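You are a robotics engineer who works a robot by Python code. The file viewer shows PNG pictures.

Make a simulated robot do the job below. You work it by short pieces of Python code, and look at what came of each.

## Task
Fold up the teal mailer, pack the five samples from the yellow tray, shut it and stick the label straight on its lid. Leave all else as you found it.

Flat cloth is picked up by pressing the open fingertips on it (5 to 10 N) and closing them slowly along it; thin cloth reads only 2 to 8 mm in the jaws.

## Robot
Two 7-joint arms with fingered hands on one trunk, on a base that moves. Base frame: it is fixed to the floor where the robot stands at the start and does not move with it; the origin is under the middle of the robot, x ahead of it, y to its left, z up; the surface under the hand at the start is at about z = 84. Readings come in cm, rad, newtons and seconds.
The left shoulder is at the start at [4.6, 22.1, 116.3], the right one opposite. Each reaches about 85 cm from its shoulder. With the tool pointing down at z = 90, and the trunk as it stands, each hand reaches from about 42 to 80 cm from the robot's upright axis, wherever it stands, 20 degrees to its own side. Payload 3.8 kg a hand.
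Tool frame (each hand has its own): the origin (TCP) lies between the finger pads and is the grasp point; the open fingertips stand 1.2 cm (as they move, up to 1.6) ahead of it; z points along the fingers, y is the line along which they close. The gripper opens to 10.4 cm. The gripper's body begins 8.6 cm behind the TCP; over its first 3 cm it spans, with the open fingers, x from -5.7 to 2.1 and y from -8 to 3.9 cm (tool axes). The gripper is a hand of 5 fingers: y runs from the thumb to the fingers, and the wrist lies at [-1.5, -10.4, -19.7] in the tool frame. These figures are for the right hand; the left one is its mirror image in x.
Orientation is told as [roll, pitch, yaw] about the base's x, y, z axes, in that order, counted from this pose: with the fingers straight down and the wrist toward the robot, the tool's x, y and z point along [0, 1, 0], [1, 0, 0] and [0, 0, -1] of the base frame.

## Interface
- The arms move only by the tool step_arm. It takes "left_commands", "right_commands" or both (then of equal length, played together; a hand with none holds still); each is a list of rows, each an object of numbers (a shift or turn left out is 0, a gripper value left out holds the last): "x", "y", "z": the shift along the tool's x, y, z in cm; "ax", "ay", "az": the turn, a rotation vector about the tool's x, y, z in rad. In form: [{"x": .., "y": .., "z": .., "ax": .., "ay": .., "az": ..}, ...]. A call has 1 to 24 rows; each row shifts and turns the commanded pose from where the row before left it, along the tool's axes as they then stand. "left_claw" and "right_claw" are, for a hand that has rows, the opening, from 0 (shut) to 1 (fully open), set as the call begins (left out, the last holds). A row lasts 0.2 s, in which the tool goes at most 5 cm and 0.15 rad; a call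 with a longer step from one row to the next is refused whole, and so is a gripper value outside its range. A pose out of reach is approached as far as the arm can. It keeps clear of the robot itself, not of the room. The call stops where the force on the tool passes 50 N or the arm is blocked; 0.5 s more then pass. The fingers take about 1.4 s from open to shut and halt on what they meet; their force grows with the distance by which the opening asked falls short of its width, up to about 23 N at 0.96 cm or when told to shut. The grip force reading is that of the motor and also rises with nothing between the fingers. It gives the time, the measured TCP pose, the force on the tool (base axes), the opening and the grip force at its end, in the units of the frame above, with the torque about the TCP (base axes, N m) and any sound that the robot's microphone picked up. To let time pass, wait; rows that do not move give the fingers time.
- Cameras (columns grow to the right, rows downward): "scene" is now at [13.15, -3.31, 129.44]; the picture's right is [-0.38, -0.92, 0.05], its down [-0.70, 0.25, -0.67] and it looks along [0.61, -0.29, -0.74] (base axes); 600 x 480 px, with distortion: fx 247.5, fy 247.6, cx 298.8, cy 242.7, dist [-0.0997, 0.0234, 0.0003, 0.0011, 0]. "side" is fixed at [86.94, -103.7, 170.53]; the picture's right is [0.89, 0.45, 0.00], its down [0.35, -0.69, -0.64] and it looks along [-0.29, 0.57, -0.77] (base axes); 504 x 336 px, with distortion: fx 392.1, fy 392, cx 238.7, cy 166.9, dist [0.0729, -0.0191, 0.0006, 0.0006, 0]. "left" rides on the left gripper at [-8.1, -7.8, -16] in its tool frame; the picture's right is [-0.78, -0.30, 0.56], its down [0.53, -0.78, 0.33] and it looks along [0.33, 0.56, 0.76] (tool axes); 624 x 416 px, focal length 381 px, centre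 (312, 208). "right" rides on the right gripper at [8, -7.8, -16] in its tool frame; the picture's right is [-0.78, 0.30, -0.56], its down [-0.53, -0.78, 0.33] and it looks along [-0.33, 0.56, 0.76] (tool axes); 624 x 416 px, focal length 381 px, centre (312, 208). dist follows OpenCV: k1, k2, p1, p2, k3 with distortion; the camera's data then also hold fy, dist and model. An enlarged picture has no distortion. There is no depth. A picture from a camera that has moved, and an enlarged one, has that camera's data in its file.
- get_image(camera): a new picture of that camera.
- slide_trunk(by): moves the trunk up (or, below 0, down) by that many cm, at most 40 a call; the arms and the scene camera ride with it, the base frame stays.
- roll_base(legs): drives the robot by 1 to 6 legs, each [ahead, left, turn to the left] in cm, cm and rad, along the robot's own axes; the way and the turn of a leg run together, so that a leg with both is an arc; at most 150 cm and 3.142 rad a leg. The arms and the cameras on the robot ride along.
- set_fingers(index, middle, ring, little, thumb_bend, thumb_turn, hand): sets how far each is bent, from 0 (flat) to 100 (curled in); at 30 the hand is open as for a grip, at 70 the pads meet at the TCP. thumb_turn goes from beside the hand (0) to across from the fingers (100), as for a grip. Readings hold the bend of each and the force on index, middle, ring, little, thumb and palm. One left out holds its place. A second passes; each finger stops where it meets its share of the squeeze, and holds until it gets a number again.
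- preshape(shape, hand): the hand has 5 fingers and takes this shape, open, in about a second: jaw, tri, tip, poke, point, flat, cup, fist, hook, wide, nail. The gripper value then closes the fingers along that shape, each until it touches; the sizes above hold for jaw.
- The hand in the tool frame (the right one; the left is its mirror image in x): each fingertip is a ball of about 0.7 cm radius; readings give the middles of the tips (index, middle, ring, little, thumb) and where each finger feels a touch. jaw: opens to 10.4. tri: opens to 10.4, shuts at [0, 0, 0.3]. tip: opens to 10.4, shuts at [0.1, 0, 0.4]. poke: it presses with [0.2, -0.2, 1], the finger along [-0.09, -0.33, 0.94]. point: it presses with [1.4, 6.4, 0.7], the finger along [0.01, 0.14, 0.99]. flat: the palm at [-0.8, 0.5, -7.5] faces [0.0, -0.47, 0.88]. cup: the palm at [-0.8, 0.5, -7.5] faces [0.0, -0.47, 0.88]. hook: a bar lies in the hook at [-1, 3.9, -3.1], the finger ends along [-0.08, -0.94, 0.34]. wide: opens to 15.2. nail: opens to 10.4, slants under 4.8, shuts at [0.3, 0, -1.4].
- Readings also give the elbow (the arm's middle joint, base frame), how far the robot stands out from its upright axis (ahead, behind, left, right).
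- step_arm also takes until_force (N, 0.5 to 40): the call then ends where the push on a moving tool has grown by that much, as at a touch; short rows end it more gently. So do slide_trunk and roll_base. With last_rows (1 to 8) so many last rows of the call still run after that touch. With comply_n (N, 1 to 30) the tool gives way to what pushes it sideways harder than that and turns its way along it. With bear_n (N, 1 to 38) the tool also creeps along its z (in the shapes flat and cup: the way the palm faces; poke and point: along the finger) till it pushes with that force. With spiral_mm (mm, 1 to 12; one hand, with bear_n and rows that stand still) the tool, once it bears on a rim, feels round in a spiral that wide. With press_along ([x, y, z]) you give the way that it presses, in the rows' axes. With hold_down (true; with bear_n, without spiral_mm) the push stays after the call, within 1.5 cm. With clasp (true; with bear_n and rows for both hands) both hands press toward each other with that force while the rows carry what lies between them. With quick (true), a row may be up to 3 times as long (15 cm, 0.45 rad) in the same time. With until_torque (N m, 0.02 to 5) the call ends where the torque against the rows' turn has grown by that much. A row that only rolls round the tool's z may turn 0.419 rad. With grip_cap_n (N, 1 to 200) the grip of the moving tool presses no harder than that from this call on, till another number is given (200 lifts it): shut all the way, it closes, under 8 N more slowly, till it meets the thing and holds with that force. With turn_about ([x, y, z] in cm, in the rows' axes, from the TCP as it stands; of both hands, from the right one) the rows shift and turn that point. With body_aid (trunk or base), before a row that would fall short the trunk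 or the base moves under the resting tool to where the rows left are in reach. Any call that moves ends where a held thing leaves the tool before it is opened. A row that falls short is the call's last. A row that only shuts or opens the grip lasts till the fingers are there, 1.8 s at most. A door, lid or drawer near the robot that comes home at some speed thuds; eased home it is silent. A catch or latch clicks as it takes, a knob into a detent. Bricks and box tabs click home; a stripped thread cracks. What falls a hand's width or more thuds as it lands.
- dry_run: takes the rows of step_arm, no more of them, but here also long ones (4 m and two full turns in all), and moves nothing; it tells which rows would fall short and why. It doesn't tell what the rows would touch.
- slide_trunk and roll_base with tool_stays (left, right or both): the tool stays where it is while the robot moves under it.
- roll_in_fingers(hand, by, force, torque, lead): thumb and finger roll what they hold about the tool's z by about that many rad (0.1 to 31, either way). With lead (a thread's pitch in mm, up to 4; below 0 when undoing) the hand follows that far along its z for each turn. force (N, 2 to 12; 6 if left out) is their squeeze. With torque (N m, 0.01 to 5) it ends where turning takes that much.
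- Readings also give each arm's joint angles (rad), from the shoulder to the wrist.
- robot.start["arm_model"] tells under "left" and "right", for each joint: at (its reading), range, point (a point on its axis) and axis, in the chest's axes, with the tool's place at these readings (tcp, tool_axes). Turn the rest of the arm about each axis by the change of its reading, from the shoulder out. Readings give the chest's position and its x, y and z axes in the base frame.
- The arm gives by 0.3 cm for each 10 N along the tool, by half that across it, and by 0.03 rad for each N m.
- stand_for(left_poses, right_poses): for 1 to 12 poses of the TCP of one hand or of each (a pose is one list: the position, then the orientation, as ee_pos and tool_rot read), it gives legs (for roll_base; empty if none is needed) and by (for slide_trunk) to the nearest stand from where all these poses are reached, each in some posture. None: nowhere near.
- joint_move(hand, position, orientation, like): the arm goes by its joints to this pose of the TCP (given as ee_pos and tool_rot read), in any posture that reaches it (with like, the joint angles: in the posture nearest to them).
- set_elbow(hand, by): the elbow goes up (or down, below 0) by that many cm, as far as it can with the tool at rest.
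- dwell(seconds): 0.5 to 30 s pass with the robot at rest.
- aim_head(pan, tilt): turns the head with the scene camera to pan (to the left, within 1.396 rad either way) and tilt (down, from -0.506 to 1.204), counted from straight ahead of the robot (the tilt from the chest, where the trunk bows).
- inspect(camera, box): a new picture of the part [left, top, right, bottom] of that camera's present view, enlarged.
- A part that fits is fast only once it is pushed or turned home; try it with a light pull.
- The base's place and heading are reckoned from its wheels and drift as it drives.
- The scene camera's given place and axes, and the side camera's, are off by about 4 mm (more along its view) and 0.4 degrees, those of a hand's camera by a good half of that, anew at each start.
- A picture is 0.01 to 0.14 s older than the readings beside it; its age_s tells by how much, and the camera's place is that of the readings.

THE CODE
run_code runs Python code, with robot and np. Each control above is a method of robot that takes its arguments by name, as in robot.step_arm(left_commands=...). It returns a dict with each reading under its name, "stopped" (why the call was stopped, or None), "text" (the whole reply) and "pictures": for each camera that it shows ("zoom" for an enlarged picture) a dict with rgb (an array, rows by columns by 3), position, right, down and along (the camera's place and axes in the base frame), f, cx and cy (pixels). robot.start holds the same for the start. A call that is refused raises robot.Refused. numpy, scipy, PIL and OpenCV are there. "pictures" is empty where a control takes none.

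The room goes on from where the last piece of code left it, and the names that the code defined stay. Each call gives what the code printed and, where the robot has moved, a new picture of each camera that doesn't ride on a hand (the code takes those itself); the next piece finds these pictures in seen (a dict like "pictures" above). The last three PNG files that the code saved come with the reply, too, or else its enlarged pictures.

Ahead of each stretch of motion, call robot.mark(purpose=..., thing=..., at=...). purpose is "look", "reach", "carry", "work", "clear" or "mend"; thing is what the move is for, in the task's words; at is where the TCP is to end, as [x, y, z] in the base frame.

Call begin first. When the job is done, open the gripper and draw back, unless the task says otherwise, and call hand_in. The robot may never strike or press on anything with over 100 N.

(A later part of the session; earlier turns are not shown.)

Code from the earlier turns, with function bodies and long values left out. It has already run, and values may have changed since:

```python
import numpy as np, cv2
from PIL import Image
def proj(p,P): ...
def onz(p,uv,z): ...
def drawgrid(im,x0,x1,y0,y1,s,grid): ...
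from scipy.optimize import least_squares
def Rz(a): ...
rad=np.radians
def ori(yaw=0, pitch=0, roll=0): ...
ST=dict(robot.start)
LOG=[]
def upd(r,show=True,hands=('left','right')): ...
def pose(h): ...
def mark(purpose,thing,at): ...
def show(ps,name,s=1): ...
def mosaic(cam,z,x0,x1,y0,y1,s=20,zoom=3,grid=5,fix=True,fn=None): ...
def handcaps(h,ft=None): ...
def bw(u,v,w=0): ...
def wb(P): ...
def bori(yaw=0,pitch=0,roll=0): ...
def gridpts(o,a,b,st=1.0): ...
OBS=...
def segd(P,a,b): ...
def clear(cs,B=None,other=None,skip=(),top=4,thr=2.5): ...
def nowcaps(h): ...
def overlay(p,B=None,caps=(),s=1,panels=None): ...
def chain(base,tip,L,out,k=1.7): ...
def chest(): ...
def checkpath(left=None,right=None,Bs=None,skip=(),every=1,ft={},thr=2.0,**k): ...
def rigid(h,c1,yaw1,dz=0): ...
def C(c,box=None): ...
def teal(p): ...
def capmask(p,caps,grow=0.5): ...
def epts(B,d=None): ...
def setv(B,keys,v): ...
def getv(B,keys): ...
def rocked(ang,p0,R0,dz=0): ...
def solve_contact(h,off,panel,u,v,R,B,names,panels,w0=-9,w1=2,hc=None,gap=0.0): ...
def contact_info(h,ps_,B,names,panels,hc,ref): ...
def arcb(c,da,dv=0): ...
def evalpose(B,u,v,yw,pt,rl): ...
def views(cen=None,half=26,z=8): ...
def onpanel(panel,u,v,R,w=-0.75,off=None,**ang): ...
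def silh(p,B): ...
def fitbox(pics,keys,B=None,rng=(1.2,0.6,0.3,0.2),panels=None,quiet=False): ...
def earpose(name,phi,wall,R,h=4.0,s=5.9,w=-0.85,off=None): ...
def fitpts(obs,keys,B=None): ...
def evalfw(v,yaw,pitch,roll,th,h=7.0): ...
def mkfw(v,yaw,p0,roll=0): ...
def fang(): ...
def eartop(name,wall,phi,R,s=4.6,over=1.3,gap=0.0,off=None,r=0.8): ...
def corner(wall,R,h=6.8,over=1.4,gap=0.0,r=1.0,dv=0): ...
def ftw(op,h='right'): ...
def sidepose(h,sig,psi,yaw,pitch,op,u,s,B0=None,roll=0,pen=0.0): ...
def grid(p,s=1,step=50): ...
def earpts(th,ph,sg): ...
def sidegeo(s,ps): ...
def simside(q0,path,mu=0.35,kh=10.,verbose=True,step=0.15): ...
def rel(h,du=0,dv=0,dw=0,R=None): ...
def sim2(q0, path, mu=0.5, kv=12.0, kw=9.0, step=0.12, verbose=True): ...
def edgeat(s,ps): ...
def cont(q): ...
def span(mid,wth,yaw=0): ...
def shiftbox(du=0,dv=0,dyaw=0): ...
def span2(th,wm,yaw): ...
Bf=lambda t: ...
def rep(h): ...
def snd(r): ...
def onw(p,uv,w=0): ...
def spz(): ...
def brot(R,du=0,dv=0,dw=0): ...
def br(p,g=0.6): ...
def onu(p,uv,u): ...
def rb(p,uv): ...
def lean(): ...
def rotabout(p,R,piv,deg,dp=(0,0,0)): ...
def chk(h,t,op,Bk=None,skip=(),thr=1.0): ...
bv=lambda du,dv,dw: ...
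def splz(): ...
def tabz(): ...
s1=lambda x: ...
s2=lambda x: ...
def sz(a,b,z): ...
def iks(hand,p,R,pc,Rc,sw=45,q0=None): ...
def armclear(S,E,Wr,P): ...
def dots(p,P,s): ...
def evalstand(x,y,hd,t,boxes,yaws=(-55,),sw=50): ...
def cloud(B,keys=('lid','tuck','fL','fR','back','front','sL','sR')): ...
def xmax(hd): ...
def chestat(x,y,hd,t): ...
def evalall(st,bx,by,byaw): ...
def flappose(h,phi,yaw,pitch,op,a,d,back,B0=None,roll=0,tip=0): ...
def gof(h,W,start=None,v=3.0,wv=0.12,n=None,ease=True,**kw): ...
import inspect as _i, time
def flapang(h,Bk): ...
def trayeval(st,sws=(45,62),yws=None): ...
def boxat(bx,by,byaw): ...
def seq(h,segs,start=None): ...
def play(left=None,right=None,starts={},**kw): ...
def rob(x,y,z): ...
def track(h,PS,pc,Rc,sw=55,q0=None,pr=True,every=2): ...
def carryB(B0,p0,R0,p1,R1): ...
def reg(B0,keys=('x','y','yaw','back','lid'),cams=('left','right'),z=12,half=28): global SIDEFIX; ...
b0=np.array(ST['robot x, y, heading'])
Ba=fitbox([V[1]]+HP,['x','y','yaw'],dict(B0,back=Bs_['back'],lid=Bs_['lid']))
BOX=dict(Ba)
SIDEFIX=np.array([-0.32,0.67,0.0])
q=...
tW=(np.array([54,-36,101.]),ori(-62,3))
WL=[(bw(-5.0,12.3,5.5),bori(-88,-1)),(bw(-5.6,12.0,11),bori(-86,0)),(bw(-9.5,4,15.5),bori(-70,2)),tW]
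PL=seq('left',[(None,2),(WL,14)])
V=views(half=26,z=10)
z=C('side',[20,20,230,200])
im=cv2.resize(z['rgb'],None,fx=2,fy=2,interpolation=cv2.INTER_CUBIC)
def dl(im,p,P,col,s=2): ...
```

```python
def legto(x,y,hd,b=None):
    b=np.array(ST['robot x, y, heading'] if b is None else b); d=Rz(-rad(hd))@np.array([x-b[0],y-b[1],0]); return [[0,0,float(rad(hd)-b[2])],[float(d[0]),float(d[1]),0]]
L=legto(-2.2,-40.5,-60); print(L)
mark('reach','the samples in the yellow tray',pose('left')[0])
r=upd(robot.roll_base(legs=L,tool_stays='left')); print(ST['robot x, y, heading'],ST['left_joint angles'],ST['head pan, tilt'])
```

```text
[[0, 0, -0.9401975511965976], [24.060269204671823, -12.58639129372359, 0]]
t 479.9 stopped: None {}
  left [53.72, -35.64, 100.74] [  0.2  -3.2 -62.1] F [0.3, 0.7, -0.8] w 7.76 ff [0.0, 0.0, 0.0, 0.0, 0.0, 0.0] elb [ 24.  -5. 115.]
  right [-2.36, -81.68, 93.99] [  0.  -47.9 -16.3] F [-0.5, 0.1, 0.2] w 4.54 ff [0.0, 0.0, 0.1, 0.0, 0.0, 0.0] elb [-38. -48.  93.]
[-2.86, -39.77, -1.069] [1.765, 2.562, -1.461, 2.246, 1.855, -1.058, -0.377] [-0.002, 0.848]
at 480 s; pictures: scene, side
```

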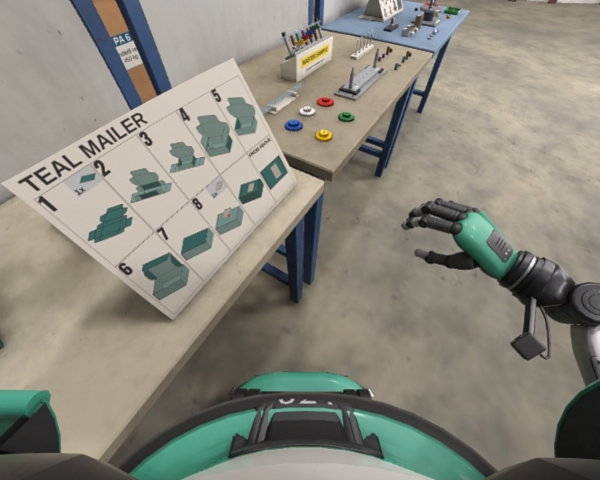

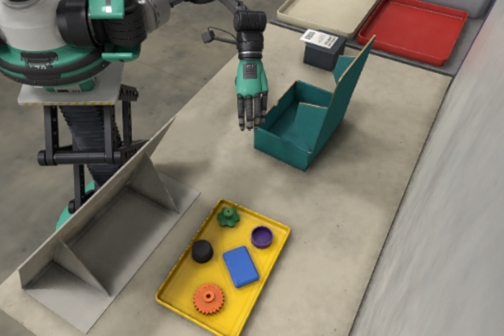

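```python
pL=C('left'); zs=C('side',[140,190,310,336]); show([pL,zs],'a.png',1.3)
m=mosaic('side',86.0,52,79,-85,-49,s=28,zoom=5,grid=0); Image.fromarray(drawgrid(m,52,79,-85,-49,28,5)).save('b.png')
show([C('scene',[200,140,310,245])],'c.png',1.6)
```

```text
at 480 s; pictures: a.png, b.png, c.png
```

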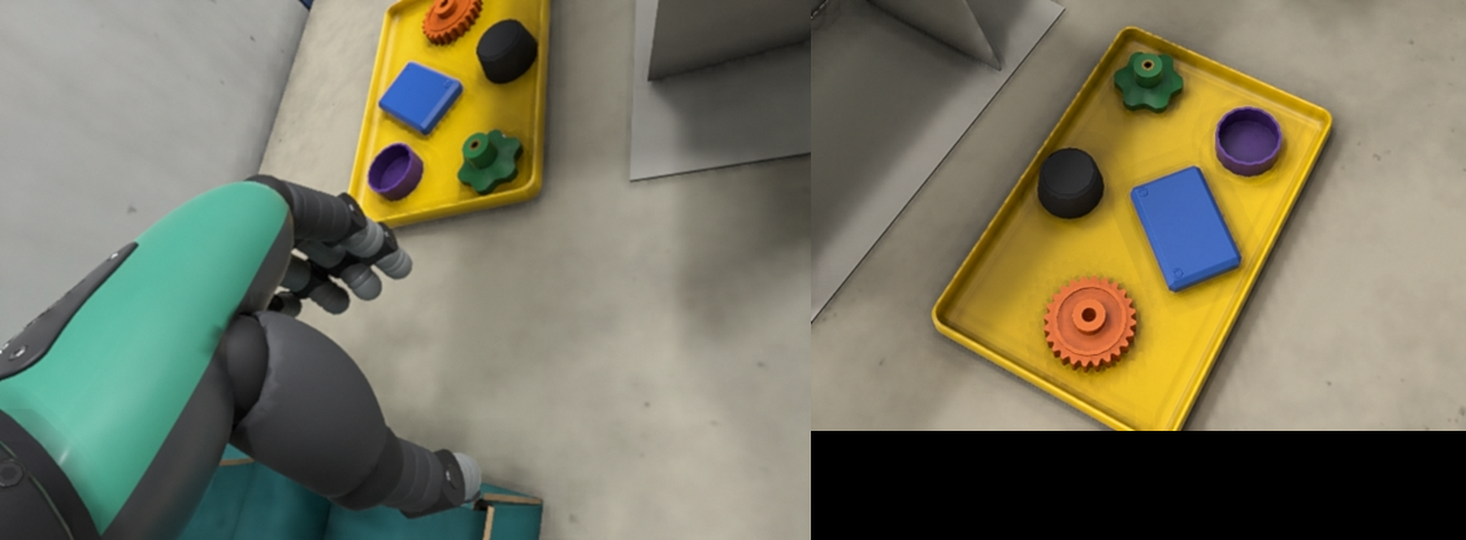

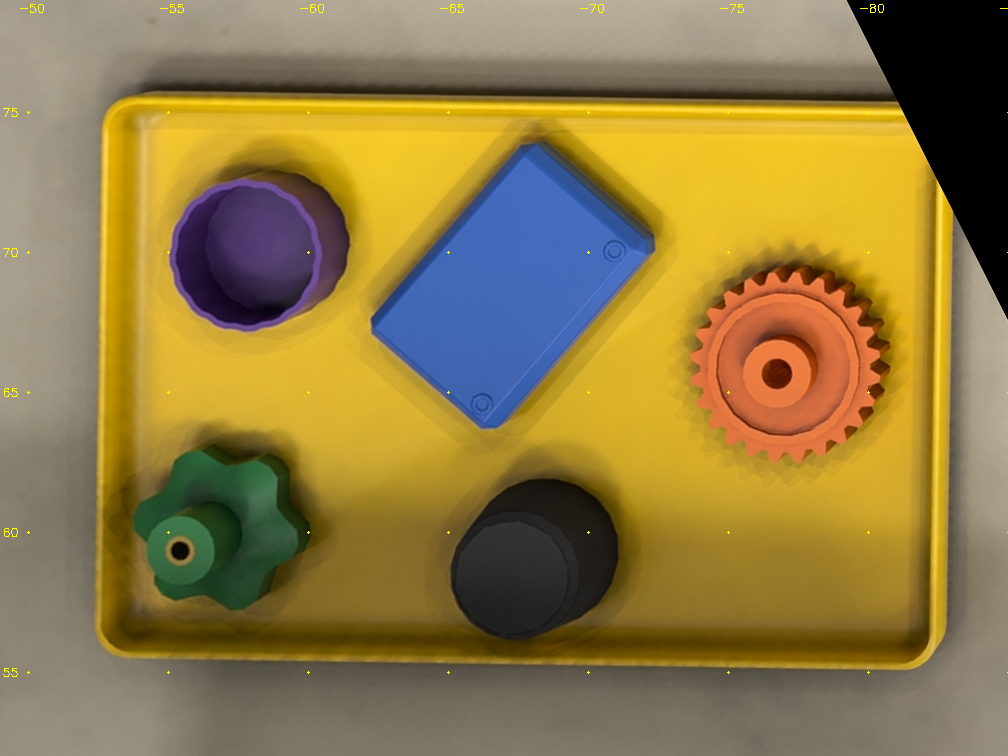

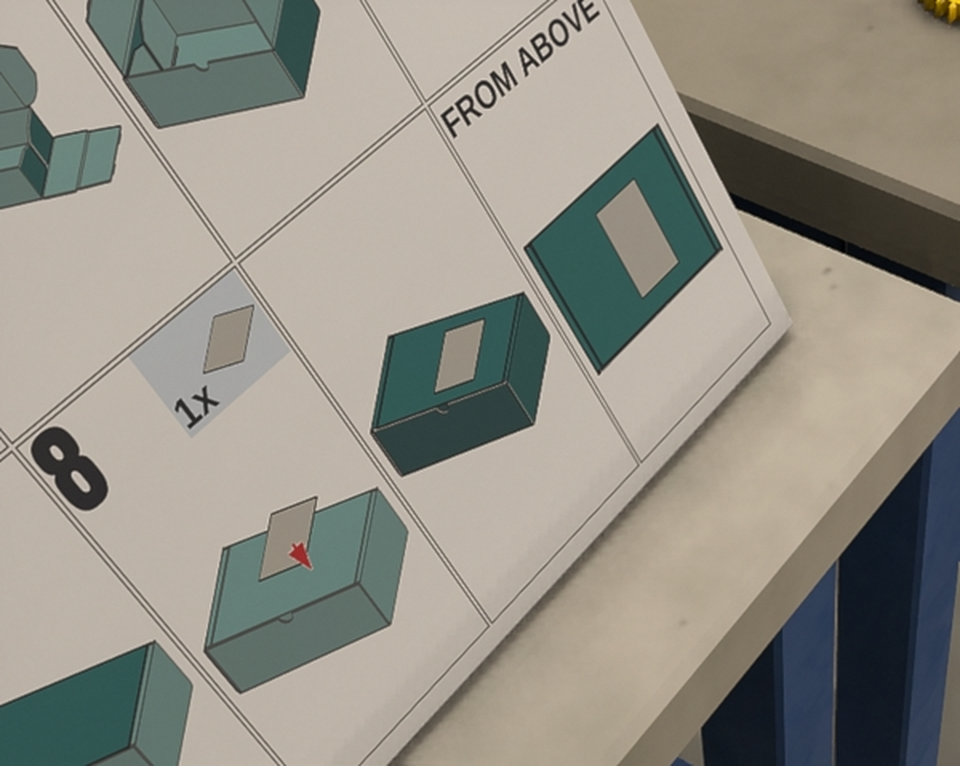

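```python
zL=C('left',[260,0,440,180]); zs=C('side',[165,200,290,325])
print(zL['rgb'].shape,zs['rgb'].shape)
show([zL],'a.png',2); show([zs],'b.png',2)
```

```text
(416, 624, 3) (332, 504, 3)
at 480 s; pictures: a.png, b.png
```

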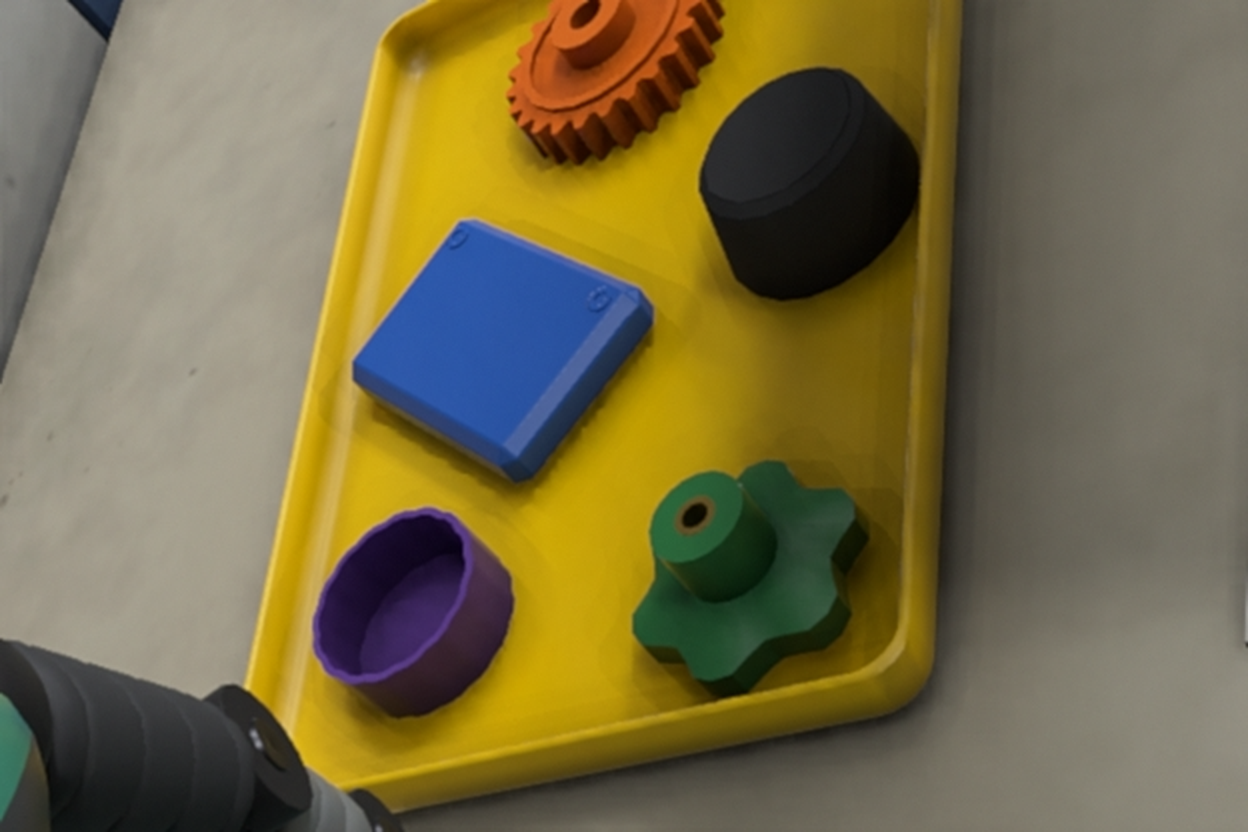

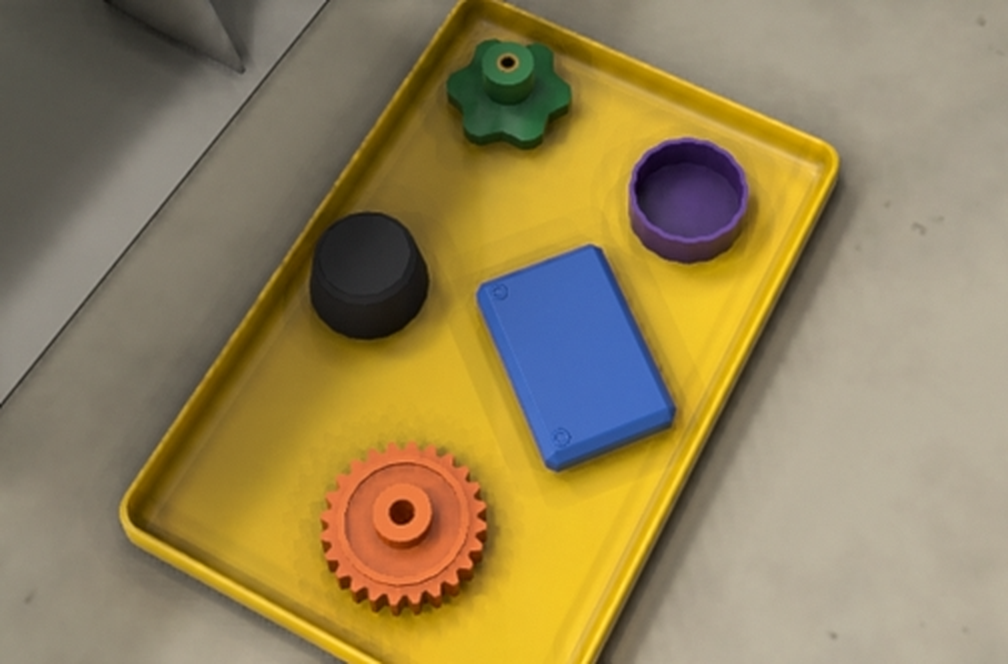

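```python
z1=C('left',[455,118,515,158]); z2=C('side',[170,175,230,215]); z3=C('left',[350,356,440,416]); z4=C('side',[240,110,300,150])
show([z1,z2],'a.png',1); show([z3,z4],'b.png',1)
```

```text
at 480 s; pictures: a.png, b.png
```

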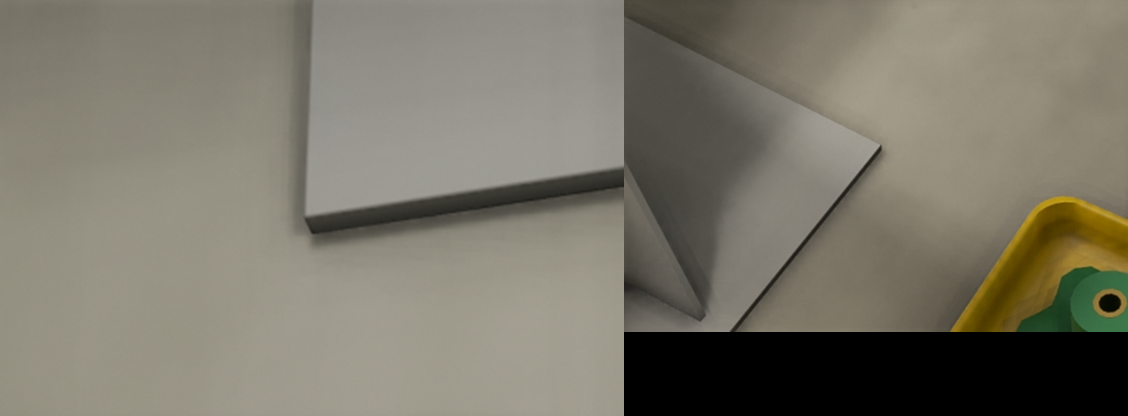

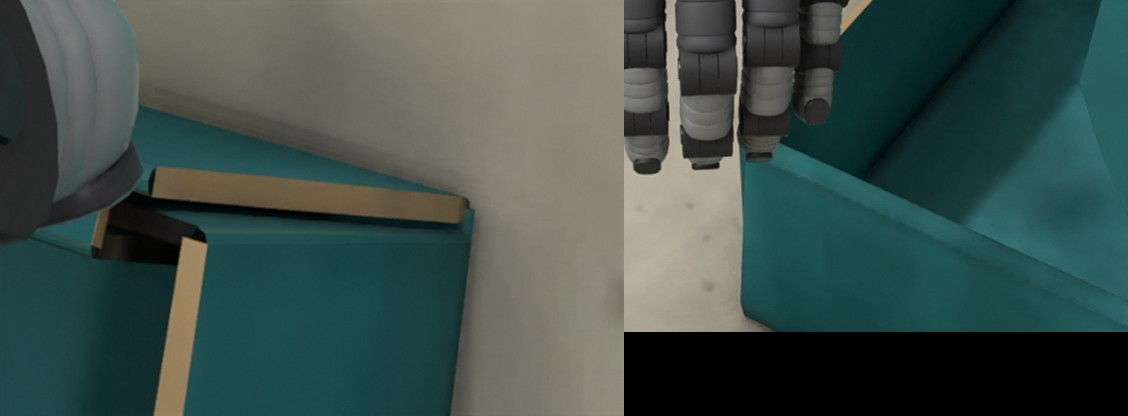

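```python
def drift(p,d,o=np.array([40,-10,0.])):
    q=dict(p); Rm=Rz(d[2]); q['position']=o+Rm@(p['position']-o)+[d[0],d[1],0]
    for k in('right','down','along'): q[k]=Rm@p[k]
    return q
h2=lambda a:(np.array(a,float)+0.5)/2-0.5
FE={'knob':((zL,h2((694,515))),(zs,h2((507,62))),88.0,0.4),'gear':((zL,h2((585,14))),(zs,h2((402,512))),86.8,0.3),'m1':((zL,h2((599,298))),(zs,h2((500,292))),86.1,0.3),'m2':((zL,h2((457,237))),(zs,h2((561,436))),86.1,0.3),
'cap':((zL,h2((394,596))),(zs,h2((689,190))),86.6,0.3),'foot':((zL,h2((779,138))),(zs,h2((366,251))),87.3,0.4),'plate':((z1,(314,233)),(z2,(881-624,152)),84.1,0.05),'boxc':((z3,(474,209)),(z4,(743-624,313)),84.2,0.1)}
ks=list(FE)
def fr(x):
    o=[]
    for i,k in enumerate(ks):
        P=x[3+3*i:6+3*i]; (a,ua),(b,ub),z0,sz=FE[k]; b=drift(b,x[:3])
        for c,u in((a,ua),(b,ub)): o+=list((proj(c,P)-u)*((P-c['position'])@c['along'])/c['f']/0.1)
        o.append((P[2]-z0)/sz)
    return np.array(o)
x0=np.r_[0,0,0,np.concatenate([onz(FE[k][0][0],FE[k][0][1],FE[k][2]) for k in ks])]
s=least_squares(fr,x0); print(s.x[:2].round(2),np.degrees(s.x[2]).round(2))
FP={k:s.x[3+3*i:6+3*i] for i,k in enumerate(ks)}
for i,k in enumerate(ks): print(k,FP[k].round(2),x0[3+3*i:6+3*i].round(2),s.fun[5*i:5*i+5].round(1))
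DR=s.x[:3]
```

```text
[-0.09 -0.56] 0.13
knob [ 59.65 -56.33  87.95] [ 59.64 -56.27  88.  ] [ 0.2 -0.2  0.3 -0.1 -0.1]
gear [ 65.64 -76.81  86.79] [ 65.64 -76.77  86.8 ] [ 0.2 -0.2  0.3 -0.  -0. ]
m1 [ 64.37 -66.09  86.15] [ 64.39 -66.15  86.1 ] [-0.1  0.2 -0.2  0.   0.2]
m2 [ 69.79 -70.77  86.15] [ 69.83 -70.83  86.1 ] [0.1 0.  0.1 0.  0.2]
cap [ 69.69 -57.89  86.48] [ 69.52 -57.78  86.6 ] [-0.4  0.1 -0.4  0.  -0.4]
foot [ 58.55 -67.58  87.45] [ 58.62 -67.77  87.3 ] [-0.   0.1 -0.1  0.1  0.4]
plate [ 49.   -52.31  84.09] [ 48.99 -52.25  84.1 ] [ 0.  -0.4  0.3 -0.3 -0.2]
boxc [ 54.73 -30.85  84.22] [ 54.73 -30.88  84.2 ] [-0.1  0.3 -0.2  0.3  0.2]
at 480 s; pictures: none, as the robot has not moved
```

```python
def addfix(d):
    global SIDEFIX
    t=Rz(d[2])@np.array([SIDEFIX[0],SIDEFIX[1],0])+[d[0],d[1],0]; SIDEFIX=np.array([t[0],t[1],SIDEFIX[2]+d[2]])
addfix(DR); print(SIDEFIX)
zs=C('side',[165,200,290,325]); vs=views(cen=BOX['c']+[0,0,10],half=24)[0]
BOX=fitbox([vs,C('left')],['x','y','yaw','back','lid'],dict(BOX,c=BOX['c']+[DR[0],DR[1],0]))
def circ(c,r,z): a=np.linspace(0,2*np.pi,40); return np.c_[c[0]+r*np.cos(a),c[1]+r*np.sin(a),np.full(40,z)]
def rect(c,L,Wd,yaw,z): return np.array([np.r_[c[:2],z]+Rz(rad(yaw))@np.array([a*L/2,b*Wd/2,0]) for a,b in[(1,1),(1,-1),(-1,-1),(-1,1),(1,1)]])
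cyaw=np.degrees(np.arctan2(*(FP['m2']-FP['m1'])[[1,0]])); cc=(FP['m1']+FP['m2'])/2+Rz(rad(cyaw))@np.array([0,2.1,0]); print(cyaw,cc)
SH=[circ(FP['knob'],1.2,87.95),circ(FP['knob'],1.2,86.0),circ(FP['knob'],3.05,85.5),circ(FP['gear'],1.15,86.8),circ(FP['gear'],1.15,85.6),circ(FP['gear'],3.45,85.8),circ(FP['gear'],3.45,84.4),circ(FP['cap'],2.62,86.5),circ(FP['cap'],2.62,84.4),circ(FP['foot'],2.2,87.2),circ(FP['foot'],2.62,84.4),rect(cc,8.9,5.9,cyaw,85.7),rect(cc,8.9,5.9,cyaw,84.8)]
def ovs(p,SH,s=2):
    im=cv2.resize(p['rgb'],None,fx=s,fy=s,interpolation=cv2.INTER_CUBIC)
    for P in SH: cv2.polylines(im,[np.round(((proj(p,P)+0.5)*s-0.5)*8).astype(np.int32)],False,(255,255,255),1,cv2.LINE_AA,3)
    return im
Image.fromarray(ovs(zL,SH)).save('a.png'); Image.fromarray(ovs(zs,SH)).save('b.png')
```

```text
[-0.409  0.108  0.002]
{'x': 64.76, 'y': -19.21, 'yaw': -6.58, 'back': 87.0, 'lid': -2.7} n 311 med 0.04
-40.80583352544529 [ 68.451 -66.838  86.15 ]
at 480 s; pictures: a.png, b.png
```

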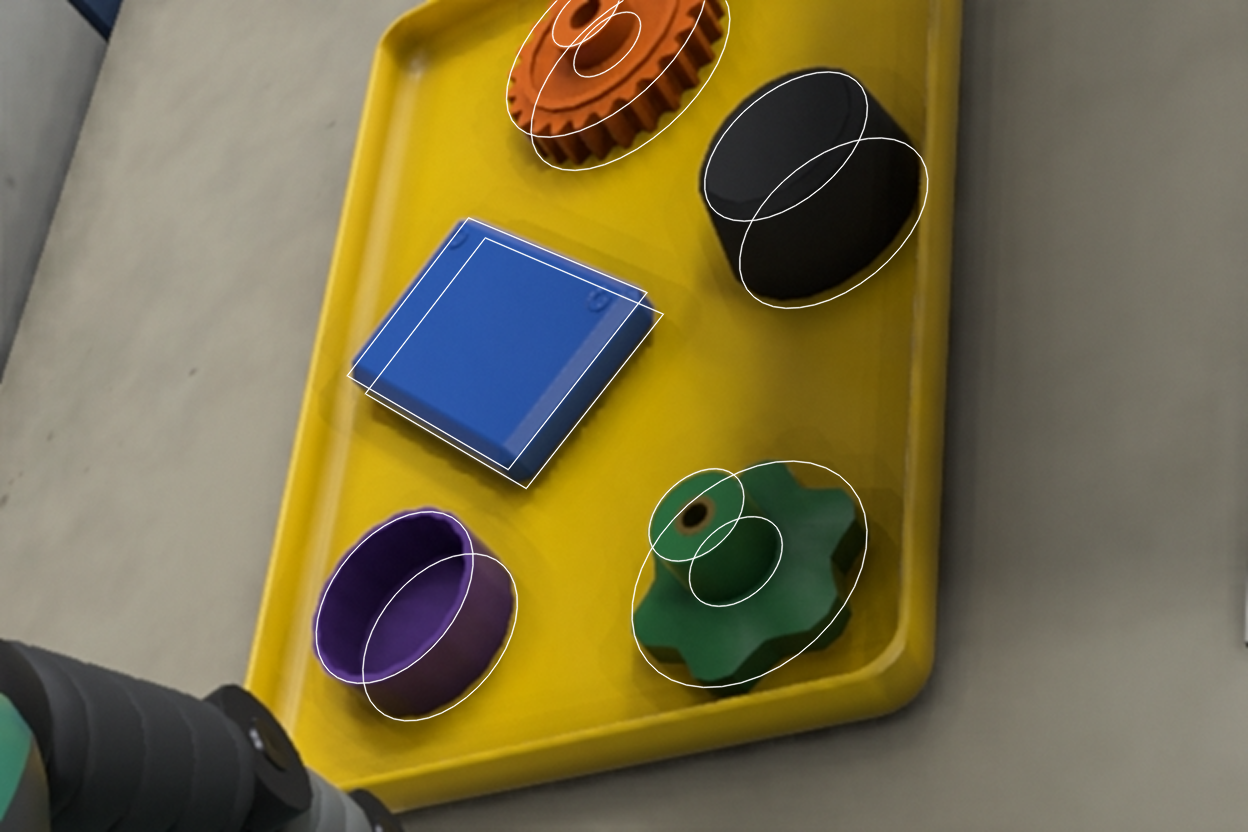

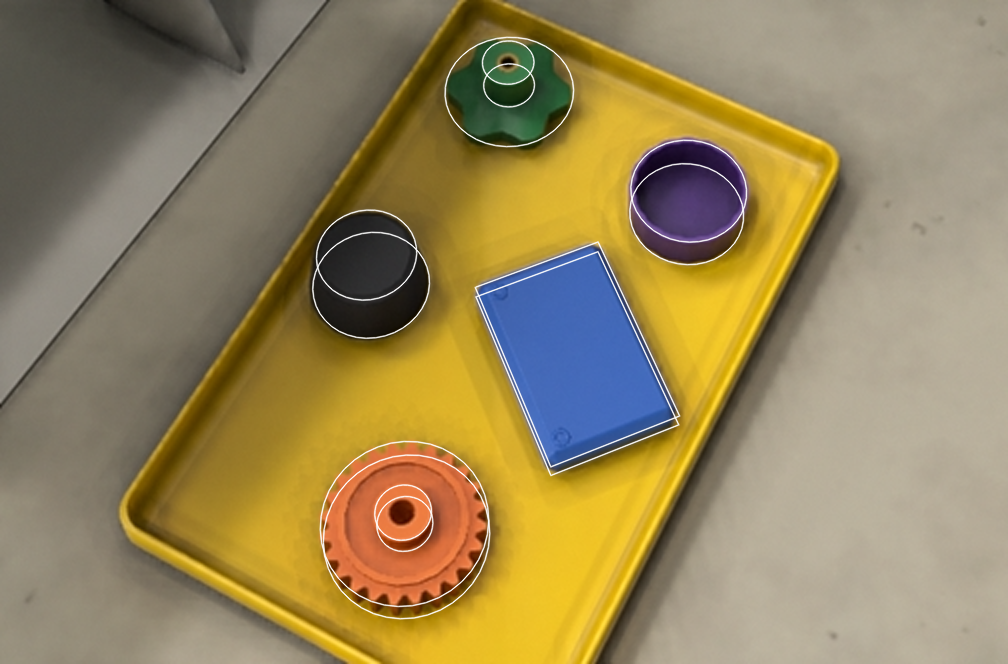

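```python
rows=[]
for l in LOG:
    for h in('left','right'):
        if h+'_fingertips' in l and max(l[h+'_finger forces'])<0.3 and l.get(h+'_shape') in('jaw','wide'):
            f=np.array(l[h+'_fingertips'])*([-1,1,1] if h=='right' else [1,1,1]); rows.append((l[h+'_gripper_width'],f,l[h+'_shape']))
for lo in np.arange(0,15,1.0):
    g=[r_ for r_ in rows if lo<=r_[0]<lo+1]
    if g: print(lo,len(g),round(np.median([r_[0] for r_ in g]),2),np.median([r_[1] for r_ in g],axis=0).round(2).tolist())
print(ST['left_gripper_width'],ST['left_fingertips'],ST['left_bend'])
print(set(l.get('left_shape') for l in LOG),set(l.get('right_shape') for l in LOG))
for l in LOG:
    for h in('left','right'):
        if l.get(h+'_shape') in('tri','tip','nail'): print(h,l[h+'_shape'],l[h+'_gripper_width'],l[h+'_fingertips'],l[h+'_bend']); break
    else: continue
    break
```

```text
3.0 3 3.68 [[-0.61, 2.61, 0.33], [1.13, 2.46, 0.41], [2.74, 2.55, 0.01], [4.36, 2.79, -1.26], [0.11, -2.62, 0.27]]
4.0 14 4.54 [[-0.6, 2.92, 0.45], [1.08, 3.03, 0.38], [2.7, 3.02, 0.01], [4.2, 3.3, -1.2], [-0.02, -3.07, 0.26]]
5.0 2 5.12 [[-0.58, 3.31, 0.38], [1.06, 3.25, 0.33], [2.78, 3.33, 0.01], [4.31, 3.61, -1.17], [0.0, -3.38, 0.32]]
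6.0 1 6.79 [[-0.58, 4.35, 0.38], [1.03, 4.23, 0.34], [2.79, 4.28, -0.12], [4.21, 4.39, -1.32], [0.05, -4.33, 0.31]]
7.0 2 7.76 [[-0.63, 4.5, 0.35], [1.21, 4.55, 0.36], [2.81, 4.55, 0.09], [4.28, 4.7, -1.41], [0.01, -4.62, 0.32]]
8.0 1 8.31 [[-0.61, 4.73, 0.43], [1.09, 4.84, 0.41], [2.74, 4.89, -0.02], [4.26, 4.61, -1.36], [-0.01, -4.86, 0.31]]
9.0 2 9.44 [[-0.55, 5.5, 0.37], [1.12, 5.55, 0.41], [2.8, 5.64, 0.02], [4.29, 5.46, -1.76], [0.0, -5.52, 0.29]]
10.0 9 10.38 [[-0.57, 5.78, 0.31], [1.05, 5.88, 0.42], [2.83, 6.02, 0.06], [4.32, 5.69, -1.9], [0.02, -5.91, 0.17]]
7.76 [[-0.63, 4.5, 0.35], [1.21, 4.55, 0.36], [2.81, 4.55, 0.09], [4.28, 4.7, -1.41], [0.01, -4.62, 0.32]] [41.0, 41.0, 41.0, 41.0, 40.0, 99.0]
{'wide', 'fingers', 'jaw'} {'wide', 'fingers', 'nail', 'jaw'}
right nail 10.35 [[0.03, 5.83, 0.3], [-0.87, -0.46, -4.64], [-2.47, -0.67, -5.34], [-3.69, -0.9, -5.61], [-0.04, -6.01, 0.22]] [30.0, 92.0, 94.0, 93.0, 30.0, 97.0]
at 480 s; pictures: none, as the robot has not moved
```

```python
mark('reach','the samples in the yellow tray',[68.45,-66.84,85.85])
r=upd(robot.preshape(shape='tri',hand='left'),hands=('left',)); print(ST['left_fingertips'],ST['left_bend'])
for n,a,b,r_ in handcaps('left'): print(n,a.round(1),b.round(1),r_)
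m=mosaic('side',86.2,52,79,-86,-50,s=28,zoom=5,grid=0,fix=False) if False else None
zs=C('side',[150,190,300,336])
X,Y=np.meshgrid(np.arange(79,52,-1/28),np.arange(-50,-86,-1/28),indexing='ij'); q=proj(zs,np.stack([X,Y,np.full_like(X,86.2)],-1)).astype(np.float32)
Image.fromarray(drawgrid(cv2.remap(zs['rgb'],q[...,0],q[...,1],cv2.INTER_CUBIC),52,79,-86,-50,28,5)).save('b.png')
z=C('side',[200,20,320,150]); show([z,overlay(z,BOX,caps=nowcaps('left'),panels=())],'a.png',1.2)
```

```text
t 480.8 stopped: None {}
  left [53.74, -35.65, 100.73] [  0.2  -3.2 -62.1] F [-0.4, 0.0, -0.6] w 10.18 ff [0.1, 0.0, 0.0, 0.1, 0.1, 0.0] elb [ 24.  -5. 115.]
[[-0.77, 5.62, 0.45], [0.95, 5.85, 0.4], [2.52, -0.68, -5.09], [3.66, -0.89, -5.72], [0.0, -5.89, 0.15]] [31.0, 30.0, 93.0, 93.0, 31.0, 97.0]
f0a [-1.3  2.9 -7.9] [-1.   4.3 -3.6] 1.0
f0b [-1.   4.3 -3.6] [-0.9  5.1 -1.2] 0.9
f0c [-0.9  5.1 -1.2] [-0.8  5.6  0.4] 0.72
palm0 [ -0.3  -4.3 -11.7] [-1.3  2.1 -8.3] 1.5
f1a [ 0.8  3.2 -7.5] [ 0.9  5.7 -3.8] 1.0
f1b [ 0.9  5.7 -3.8] [ 0.9  6.1 -1.3] 0.9
f1c [ 0.9  6.1 -1.3] [1.  5.8 0.4] 0.72
palm1 [  1.   -4.3 -11.7] [ 0.8  2.4 -7.9] 1.5
f2a [ 2.8  2.9 -7.8] [ 2.6  2.5 -3.3] 1.0
f2b [ 2.6  2.5 -3.3] [ 2.5 -0.  -3.5] 0.9
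f2c [ 2.5 -0.  -3.5] [ 2.5 -0.7 -5.1] 0.72
palm2 [  2.3  -4.3 -11.7] [ 2.8  2.1 -8.2] 1.5
f3a [ 4.6  1.7 -8.8] [ 3.9  2.4 -4.5] 1.0
f3b [ 3.9  2.4 -4.5] [ 3.5 -0.  -4.3] 0.9
f3c [ 3.5 -0.  -4.3] [ 3.7 -0.9 -5.7] 0.72
palm3 [  3.5  -4.3 -11.7] [ 4.6  0.9 -9.2] 1.5
tha [-1.1 -3.3 -8.4] [-0.9 -3.8 -6.7] 1.7
thb [-0.7 -4.2 -5.5] [-0.3 -5.2 -2.3] 1.1
thc [-0.3 -5.2 -2.3] [-0.  -5.9  0.2] 0.82
flange [  1.5 -10.4 -19.7] [  1.5  -6.9 -15.1] 3.7
wrist [  1.5 -10.4 -19.7] [  1.5 -10.4 -19.7] 5.5
cam [ -8.6  -8.8 -17.3] [ -8.6  -8.8 -17.3] 2.8
stalk [  1.5  -8.6 -17.3] [ -8.6  -8.8 -17.3] 1.2
at 481 s; pictures: scene, side, b.png, a.png
```

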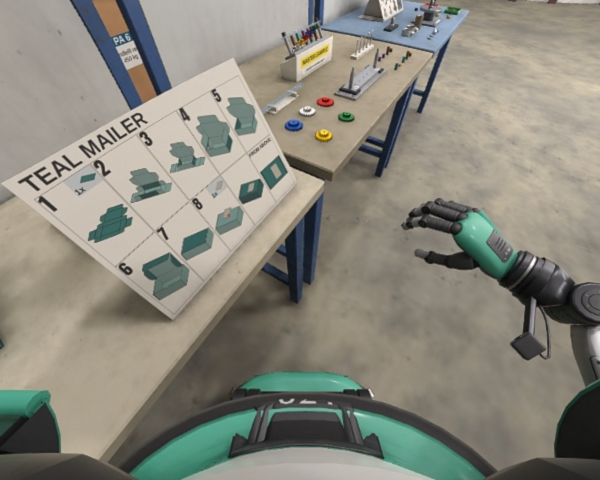

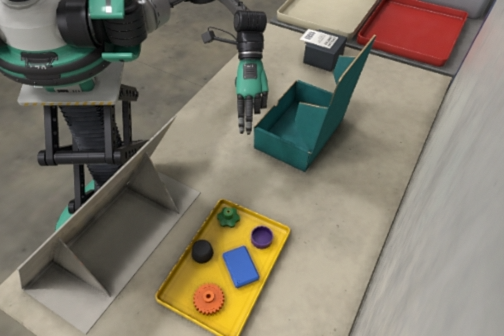

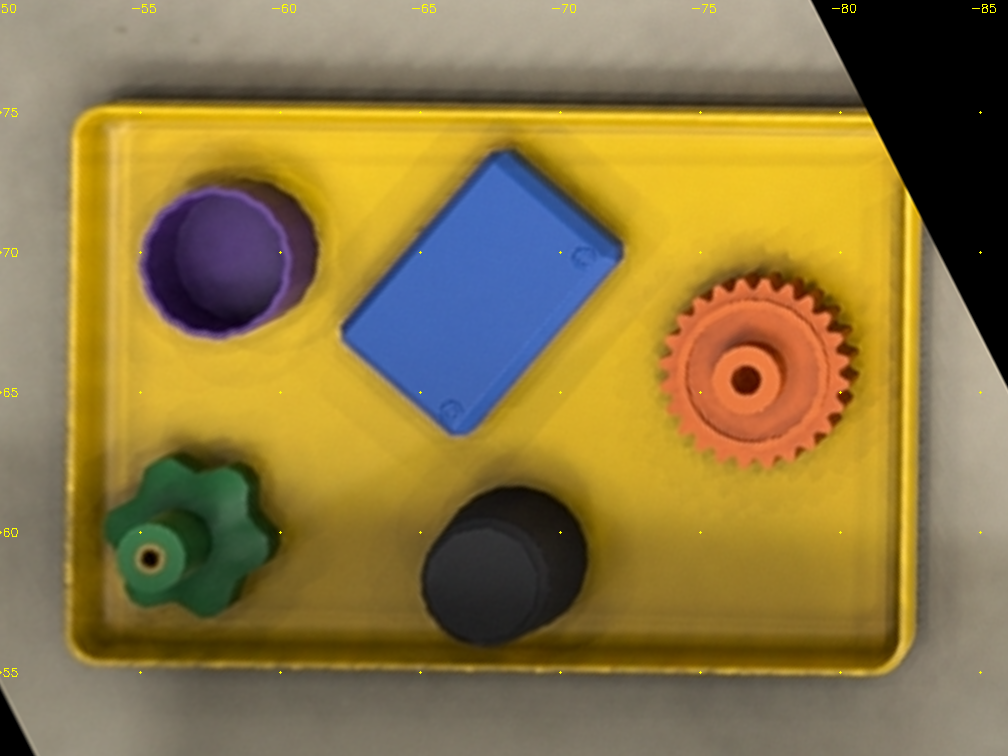

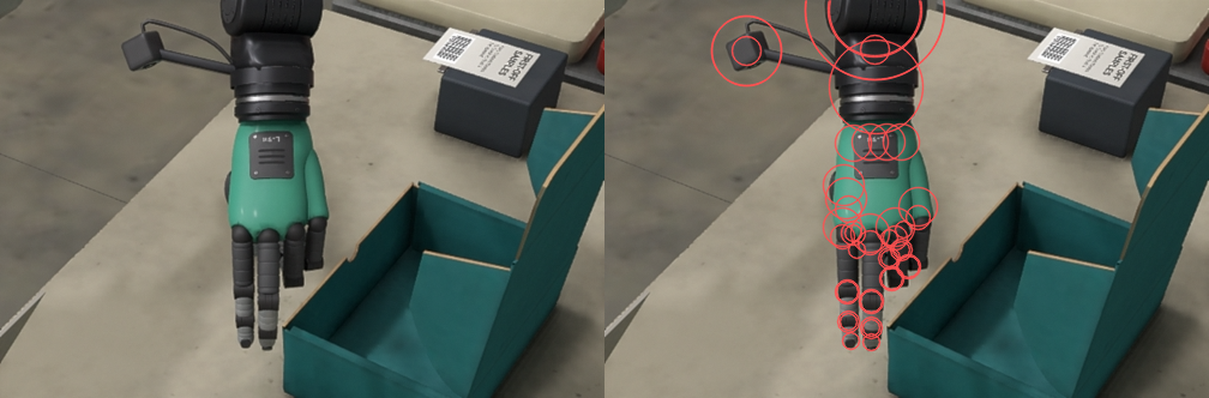

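```python
def ftt(op): 
    y=op/2+0.7; return np.array([[-0.75,y-0.05,0.42],[0.97,y+0.05,0.4],[2.52,-0.68,-5.09],[3.66,-0.89,-5.72],[0,-y-0.08,0.25]])
FL=84.6
SMP={'case':dict(c=cc[:2],R=None,size=8.85,h=1.55,gz=1.25,op=10.0,yaw=cyaw),
     'gear':dict(c=FP['gear'][:2],R=3.4,size=6.8,h=1.4,gz=1.2,op=7.8,yaw=-70),
     'foot':dict(c=FP['foot'][:2],R=2.6,size=4.9,h=2.85,gz=1.6,op=6.3,yaw=-82),
     'cap':dict(c=FP['cap'][:2],R=2.63,size=5.25,h=1.9,gz=1.4,op=6.4,yaw=-45),
     'knob':dict(c=FP['knob'][:2],R=2.97,size=2.4,h=1.5,gz=2.95,op=3.8,yaw=-60)}
ORD=['case','gear','foot','cap','knob']
def cappts(op):
    P=[];Rr=[]
    for n,a,b,r_ in handcaps('left',ftt(op)):
        for t in(0,.5,1): P.append(a+(b-a)*t); Rr.append(r_)
    return np.array(P),np.array(Rr)
HPt={k:cappts(SMP[k]['op']) for k in SMP}
def sd2(k,x,P):
    d=P[:,:2]-x[:2]
    if k=='case':
        c,s_=np.cos(x[2]),np.sin(x[2]); q=np.c_[abs(d@[c,s_])-4.43,abs(d@[-s_,c])-2.93]; return np.linalg.norm(np.maximum(q,0),axis=1)+np.minimum(q.max(1),0)
    return np.linalg.norm(d,axis=1)-SMP[k]['R']
def outline(k,x):
    if k=='case': return np.array([x[:2]+Rz(x[2])[:2,:2]@[a*4.43,b*2.93] for a,b in[(1,1),(1,0),(1,-1),(0,-1),(-1,-1),(-1,0),(-1,1),(0,1),(.5,1),(-.5,1),(.5,-1),(-.5,-1)]])
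    a=np.linspace(0,2*np.pi,16,endpoint=False); return x[:2]+SMP[k]['R']*np.c_[np.cos(a),np.sin(a)]
def margins(X,det=False):
    X=X.reshape(5,3); M={}
    for i,k in enumerate(ORD):
        x=X[i]; O=outline(k,x); M[k+' side']=12.03-abs(O[:,1]).max()-0.7; M[k+' front']=O[:,0].min()+8.27-0.9; M[k+' back']=8.27-O[:,0].max()+0.2
        P0,Rr=HPt[k]; P=P0@ori(np.degrees(x[2]),0).T+[x[0],x[1],SMP[k]['gz']]
        dw=np.minimum(8.27-abs(P[:,0]),12.03-abs(P[:,1])); up=np.maximum(P[:,2]-8.3,0)
        M[k+' wall']=(np.where(up>0,np.hypot(np.maximum(dw,0),up),dw)-Rr).min()
        M[k+' lid']=(8.6-P[:,0]-Rr).min(); M[k+' flap']=(np.hypot(np.maximum(2.0-P[:,0],0),np.maximum(11.1-abs(P[:,1]),0))-Rr)[P[:,2]<27].min()
        for j in range(i):
            kj=ORD[j]; M[k+'-'+kj]=sd2(kj,X[j],O).min()+0.15
            M[k+' hand-'+kj]=(np.hypot(np.maximum(sd2(kj,X[j],P),0),np.maximum(P[:,2]-SMP[kj]['h']-(0.9 if kj=='gear' else 0),0))-Rr).min()
    return M if det else np.array(list(M.values()))
from scipy.optimize import minimize
rng=np.random.default_rng(0); sols=[]; t0=time.time()
bnd=[(-6,6),(-10,10),(rad(-55),rad(15))]*5
while time.time()-t0<60:
    x0=np.array([rng.uniform(*b) for b in bnd])
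    s=minimize(lambda z:-z[-1],np.r_[x0,-3],constraints=[{'type':'ineq','fun':lambda z:margins(z[:-1])-z[-1]}],bounds=bnd+[(-10,3)],method='SLSQP',options=dict(maxiter=40))
    sols.append((margins(s.x[:-1]).min(),s.x[:-1]))
sols.sort(key=lambda a:-a[0]); print(len(sols))
for m_,x in sols[:6]: print(round(m_,2),[(k,round(a,1),round(b,1),round(np.degrees(c))) for k,(a,b,c) in zip(ORD,x.reshape(5,3).tolist())])
```

```text
67
0.29 [('case', -1.4, -8.1, 0), ('gear', -3.5, 0.7, -55), ('foot', -1.9, 7.0, -50), ('cap', 2.1, -2.4, 15), ('knob', 2.8, 3.9, 15)]
-0.68 [('case', -2.8, -1.4, -23), ('gear', -2.0, -7.9, 13), ('foot', 3.5, -1.8, -43), ('cap', 1.4, 3.9, -9), ('knob', -4.3, 4.5, 8)]
-0.72 [('case', -1.6, -7.7, 0), ('gear', -3.3, -2.3, -29), ('foot', 3.4, -3.0, -41), ('cap', -2.6, 8.3, -26), ('knob', -3.9, 3.2, -13)]
-0.72 [('case', 2.2, -0.3, 15), ('gear', -3.0, 3.5, -1), ('foot', -0.6, -7.0, -28), ('cap', -3.8, 8.5, -46), ('knob', 3.7, -5.1, -37)]
-0.72 [('case', 2.7, 0.5, -52), ('gear', -3.6, -0.1, 15), ('foot', -0.0, 6.9, 15), ('cap', -1.8, -6.6, -28), ('knob', -4.1, 0.1, -14)]
-0.78 [('case', -2.9, -5.5, -23), ('gear', 3.5, 3.4, -44), ('foot', 3.1, -1.7, 14), ('cap', -0.9, 6.7, -54), ('knob', 2.6, -2.0, -20)]
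at 481 s; pictures: none, as the robot has not moved
```

```python
print({k:round(v,2) for k,v in margins(sols[0][1],True).items() if v<0.9})
SMP['foot'].update(gz=2.25,size=4.7,op=5.8); SMP['gear']['op']=7.6; SMP['cap']['op']=6.2; SMP['case']['op']=9.7; SMP['knob']['op']=3.5
HPt={k:cappts(SMP[k]['op']) for k in SMP}
bnd=[(-6,6),(-10,10),(rad(-75),rad(30))]*5
def solve(x0):
    s=minimize(lambda z:-z[-1],np.r_[x0,min(margins(x0).min(),0)],constraints=[{'type':'ineq','fun':lambda z:margins(z[:-1])-z[-1]}],bounds=bnd+[(-10,3)],method='SLSQP',options=dict(maxiter=50))
    return margins(s.x[:-1]).min(),s.x[:-1]
sols2=[]; t0=time.time()
slots=[[(-1,-7.5),(-3,0),(-3,7),(3,-1),(3,5)],[(-3.5,-7),(-3.5,0),(-3.5,7),(3,-4),(3,4)],[(0,7.5),(-3.5,0),(-3.5,-7),(3,0),(3,-6)],[(3.5,-5),(3.5,5),(-3.5,-7),(-3.5,0),(-3.5,7)]]
while time.time()-t0<150:
    sl=np.array(slots[rng.integers(4)],float); 
    if rng.random()<0.5: sl=sl[rng.permutation(5)]
    else: sl[1:]=sl[1:][rng.permutation(4)]
    ORD=[['case','gear','foot','cap','knob'],['case','gear','cap','foot','knob'],['case','cap','gear','foot','knob'],['cap','case','gear','foot','knob'],['gear','case','cap','foot','knob']][rng.integers(5)]
    pos=dict(zip(['case','gear','foot','cap','knob'],sl))
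    x0=np.array([[*pos[k],rng.uniform(rad(-60),rad(15))] for k in ORD]).ravel()
    sols2.append(solve(x0)+(list(ORD),))
sols2.sort(key=lambda a:-a[0]); print(len(sols2))
for m_,x,o in sols2[:12]: print(round(m_,2),[(k,round(a,1),round(b,1),round(np.degrees(c))) for k,(a,b,c) in zip(o,x.reshape(5,3).tolist())])
```

```text
{'case side': np.float64(0.3), 'case wall': np.float64(0.3), 'case flap': np.float64(0.62), 'gear front': np.float64(0.48), 'gear wall': np.float64(0.3), 'gear hand-case': np.float64(0.82), 'foot flap': np.float64(0.3), 'foot-gear': np.float64(0.69), 'foot hand-gear': np.float64(0.3), 'cap wall': np.float64(0.3), 'cap lid': np.float64(0.63), 'cap-case': np.float64(0.29), 'cap-gear': np.float64(0.57), 'cap hand-gear': np.float64(0.3), 'knob wall': np.float64(0.3), 'knob lid': np.float64(0.63), 'knob-gear': np.float64(0.83), 'knob hand-gear': np.float64(0.3), 'knob-foot': np.float64(0.3)}
151
0.42 [('cap', 2.5, 4.9, 30), ('case', 2.2, -5.0, -55), ('gear', -3.5, 6.6, -65), ('foot', -4.0, -6.2, -68), ('knob', -3.9, 0.0, -54)]
0.42 [('cap', 2.4, 3.8, -42), ('case', 2.2, -5.1, -53), ('gear', -3.5, 6.4, -71), ('foot', -4.3, -6.0, -73), ('knob', -4.0, -0.2, 30)]
0.37 [('case', -0.5, 5.9, -34), ('gear', -3.6, 0.2, -64), ('foot', -2.8, -6.0, -35), ('cap', 2.5, -7.4, 28), ('knob', 3.0, -1.6, 26)]
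0.37 [('case', 2.2, -5.1, -54), ('cap', -2.4, 7.1, -15), ('gear', -3.1, 0.9, 30), ('foot', -3.9, -6.3, -64), ('knob', 3.1, 4.8, 30)]
0.36 [('case', -0.8, 6.1, 11), ('cap', -2.7, -0.1, -38), ('gear', -3.6, -6.2, -60), ('foot', 2.5, -5.4, -42), ('knob', 3.0, 0.5, 25)]
0.35 [('case', -1.7, -0.3, -34), ('cap', -3.6, -6.2, -62), ('gear', 2.4, -7.6, 26), ('foot', 2.5, 3.7, -41), ('knob', -2.9, 7.3, -23)]
0.34 [('case', 2.3, -5.2, -53), ('cap', -4.4, -5.9, -75), ('gear', -3.1, 0.7, 30), ('foot', 2.3, 3.7, -37), ('knob', -3.1, 7.3, -11)]
0.34 [('case', 2.1, -2.7, 30), ('gear', 1.6, 4.9, -22), ('foot', -4.4, 6.5, -75), ('cap', -4.4, -5.9, -75), ('knob', -4.1, 0.8, -55)]
0.33 [('cap', -3.6, 7.2, -59), ('case', 2.1, 4.1, 30), ('gear', 2.2, -3.9, -39), ('foot', -3.4, -6.7, -51), ('knob', -4.1, -0.4, -55)]
0.31 [('case', -1.6, -7.3, -11), ('gear', -3.2, -0.4, 30), ('cap', -3.0, 7.1, -46), ('foot', 2.2, 4.6, 13), ('knob', 3.1, -2.1, 26)]
0.3 [('gear', -3.7, -6.2, -60), ('case', 2.3, -3.9, -58), ('cap', -4.3, 6.7, -73), ('foot', 2.4, 4.2, -37), ('knob', -4.1, 1.0, 30)]
0.28 [('cap', -2.0, 7.3, -54), ('case', 2.4, -3.5, -49), ('gear', -3.7, -6.3, -60), ('foot', -4.5, 2.6, -73), ('knob', 3.2, 4.5, 30)]
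at 481 s; pictures: none, as the robot has not moved
```

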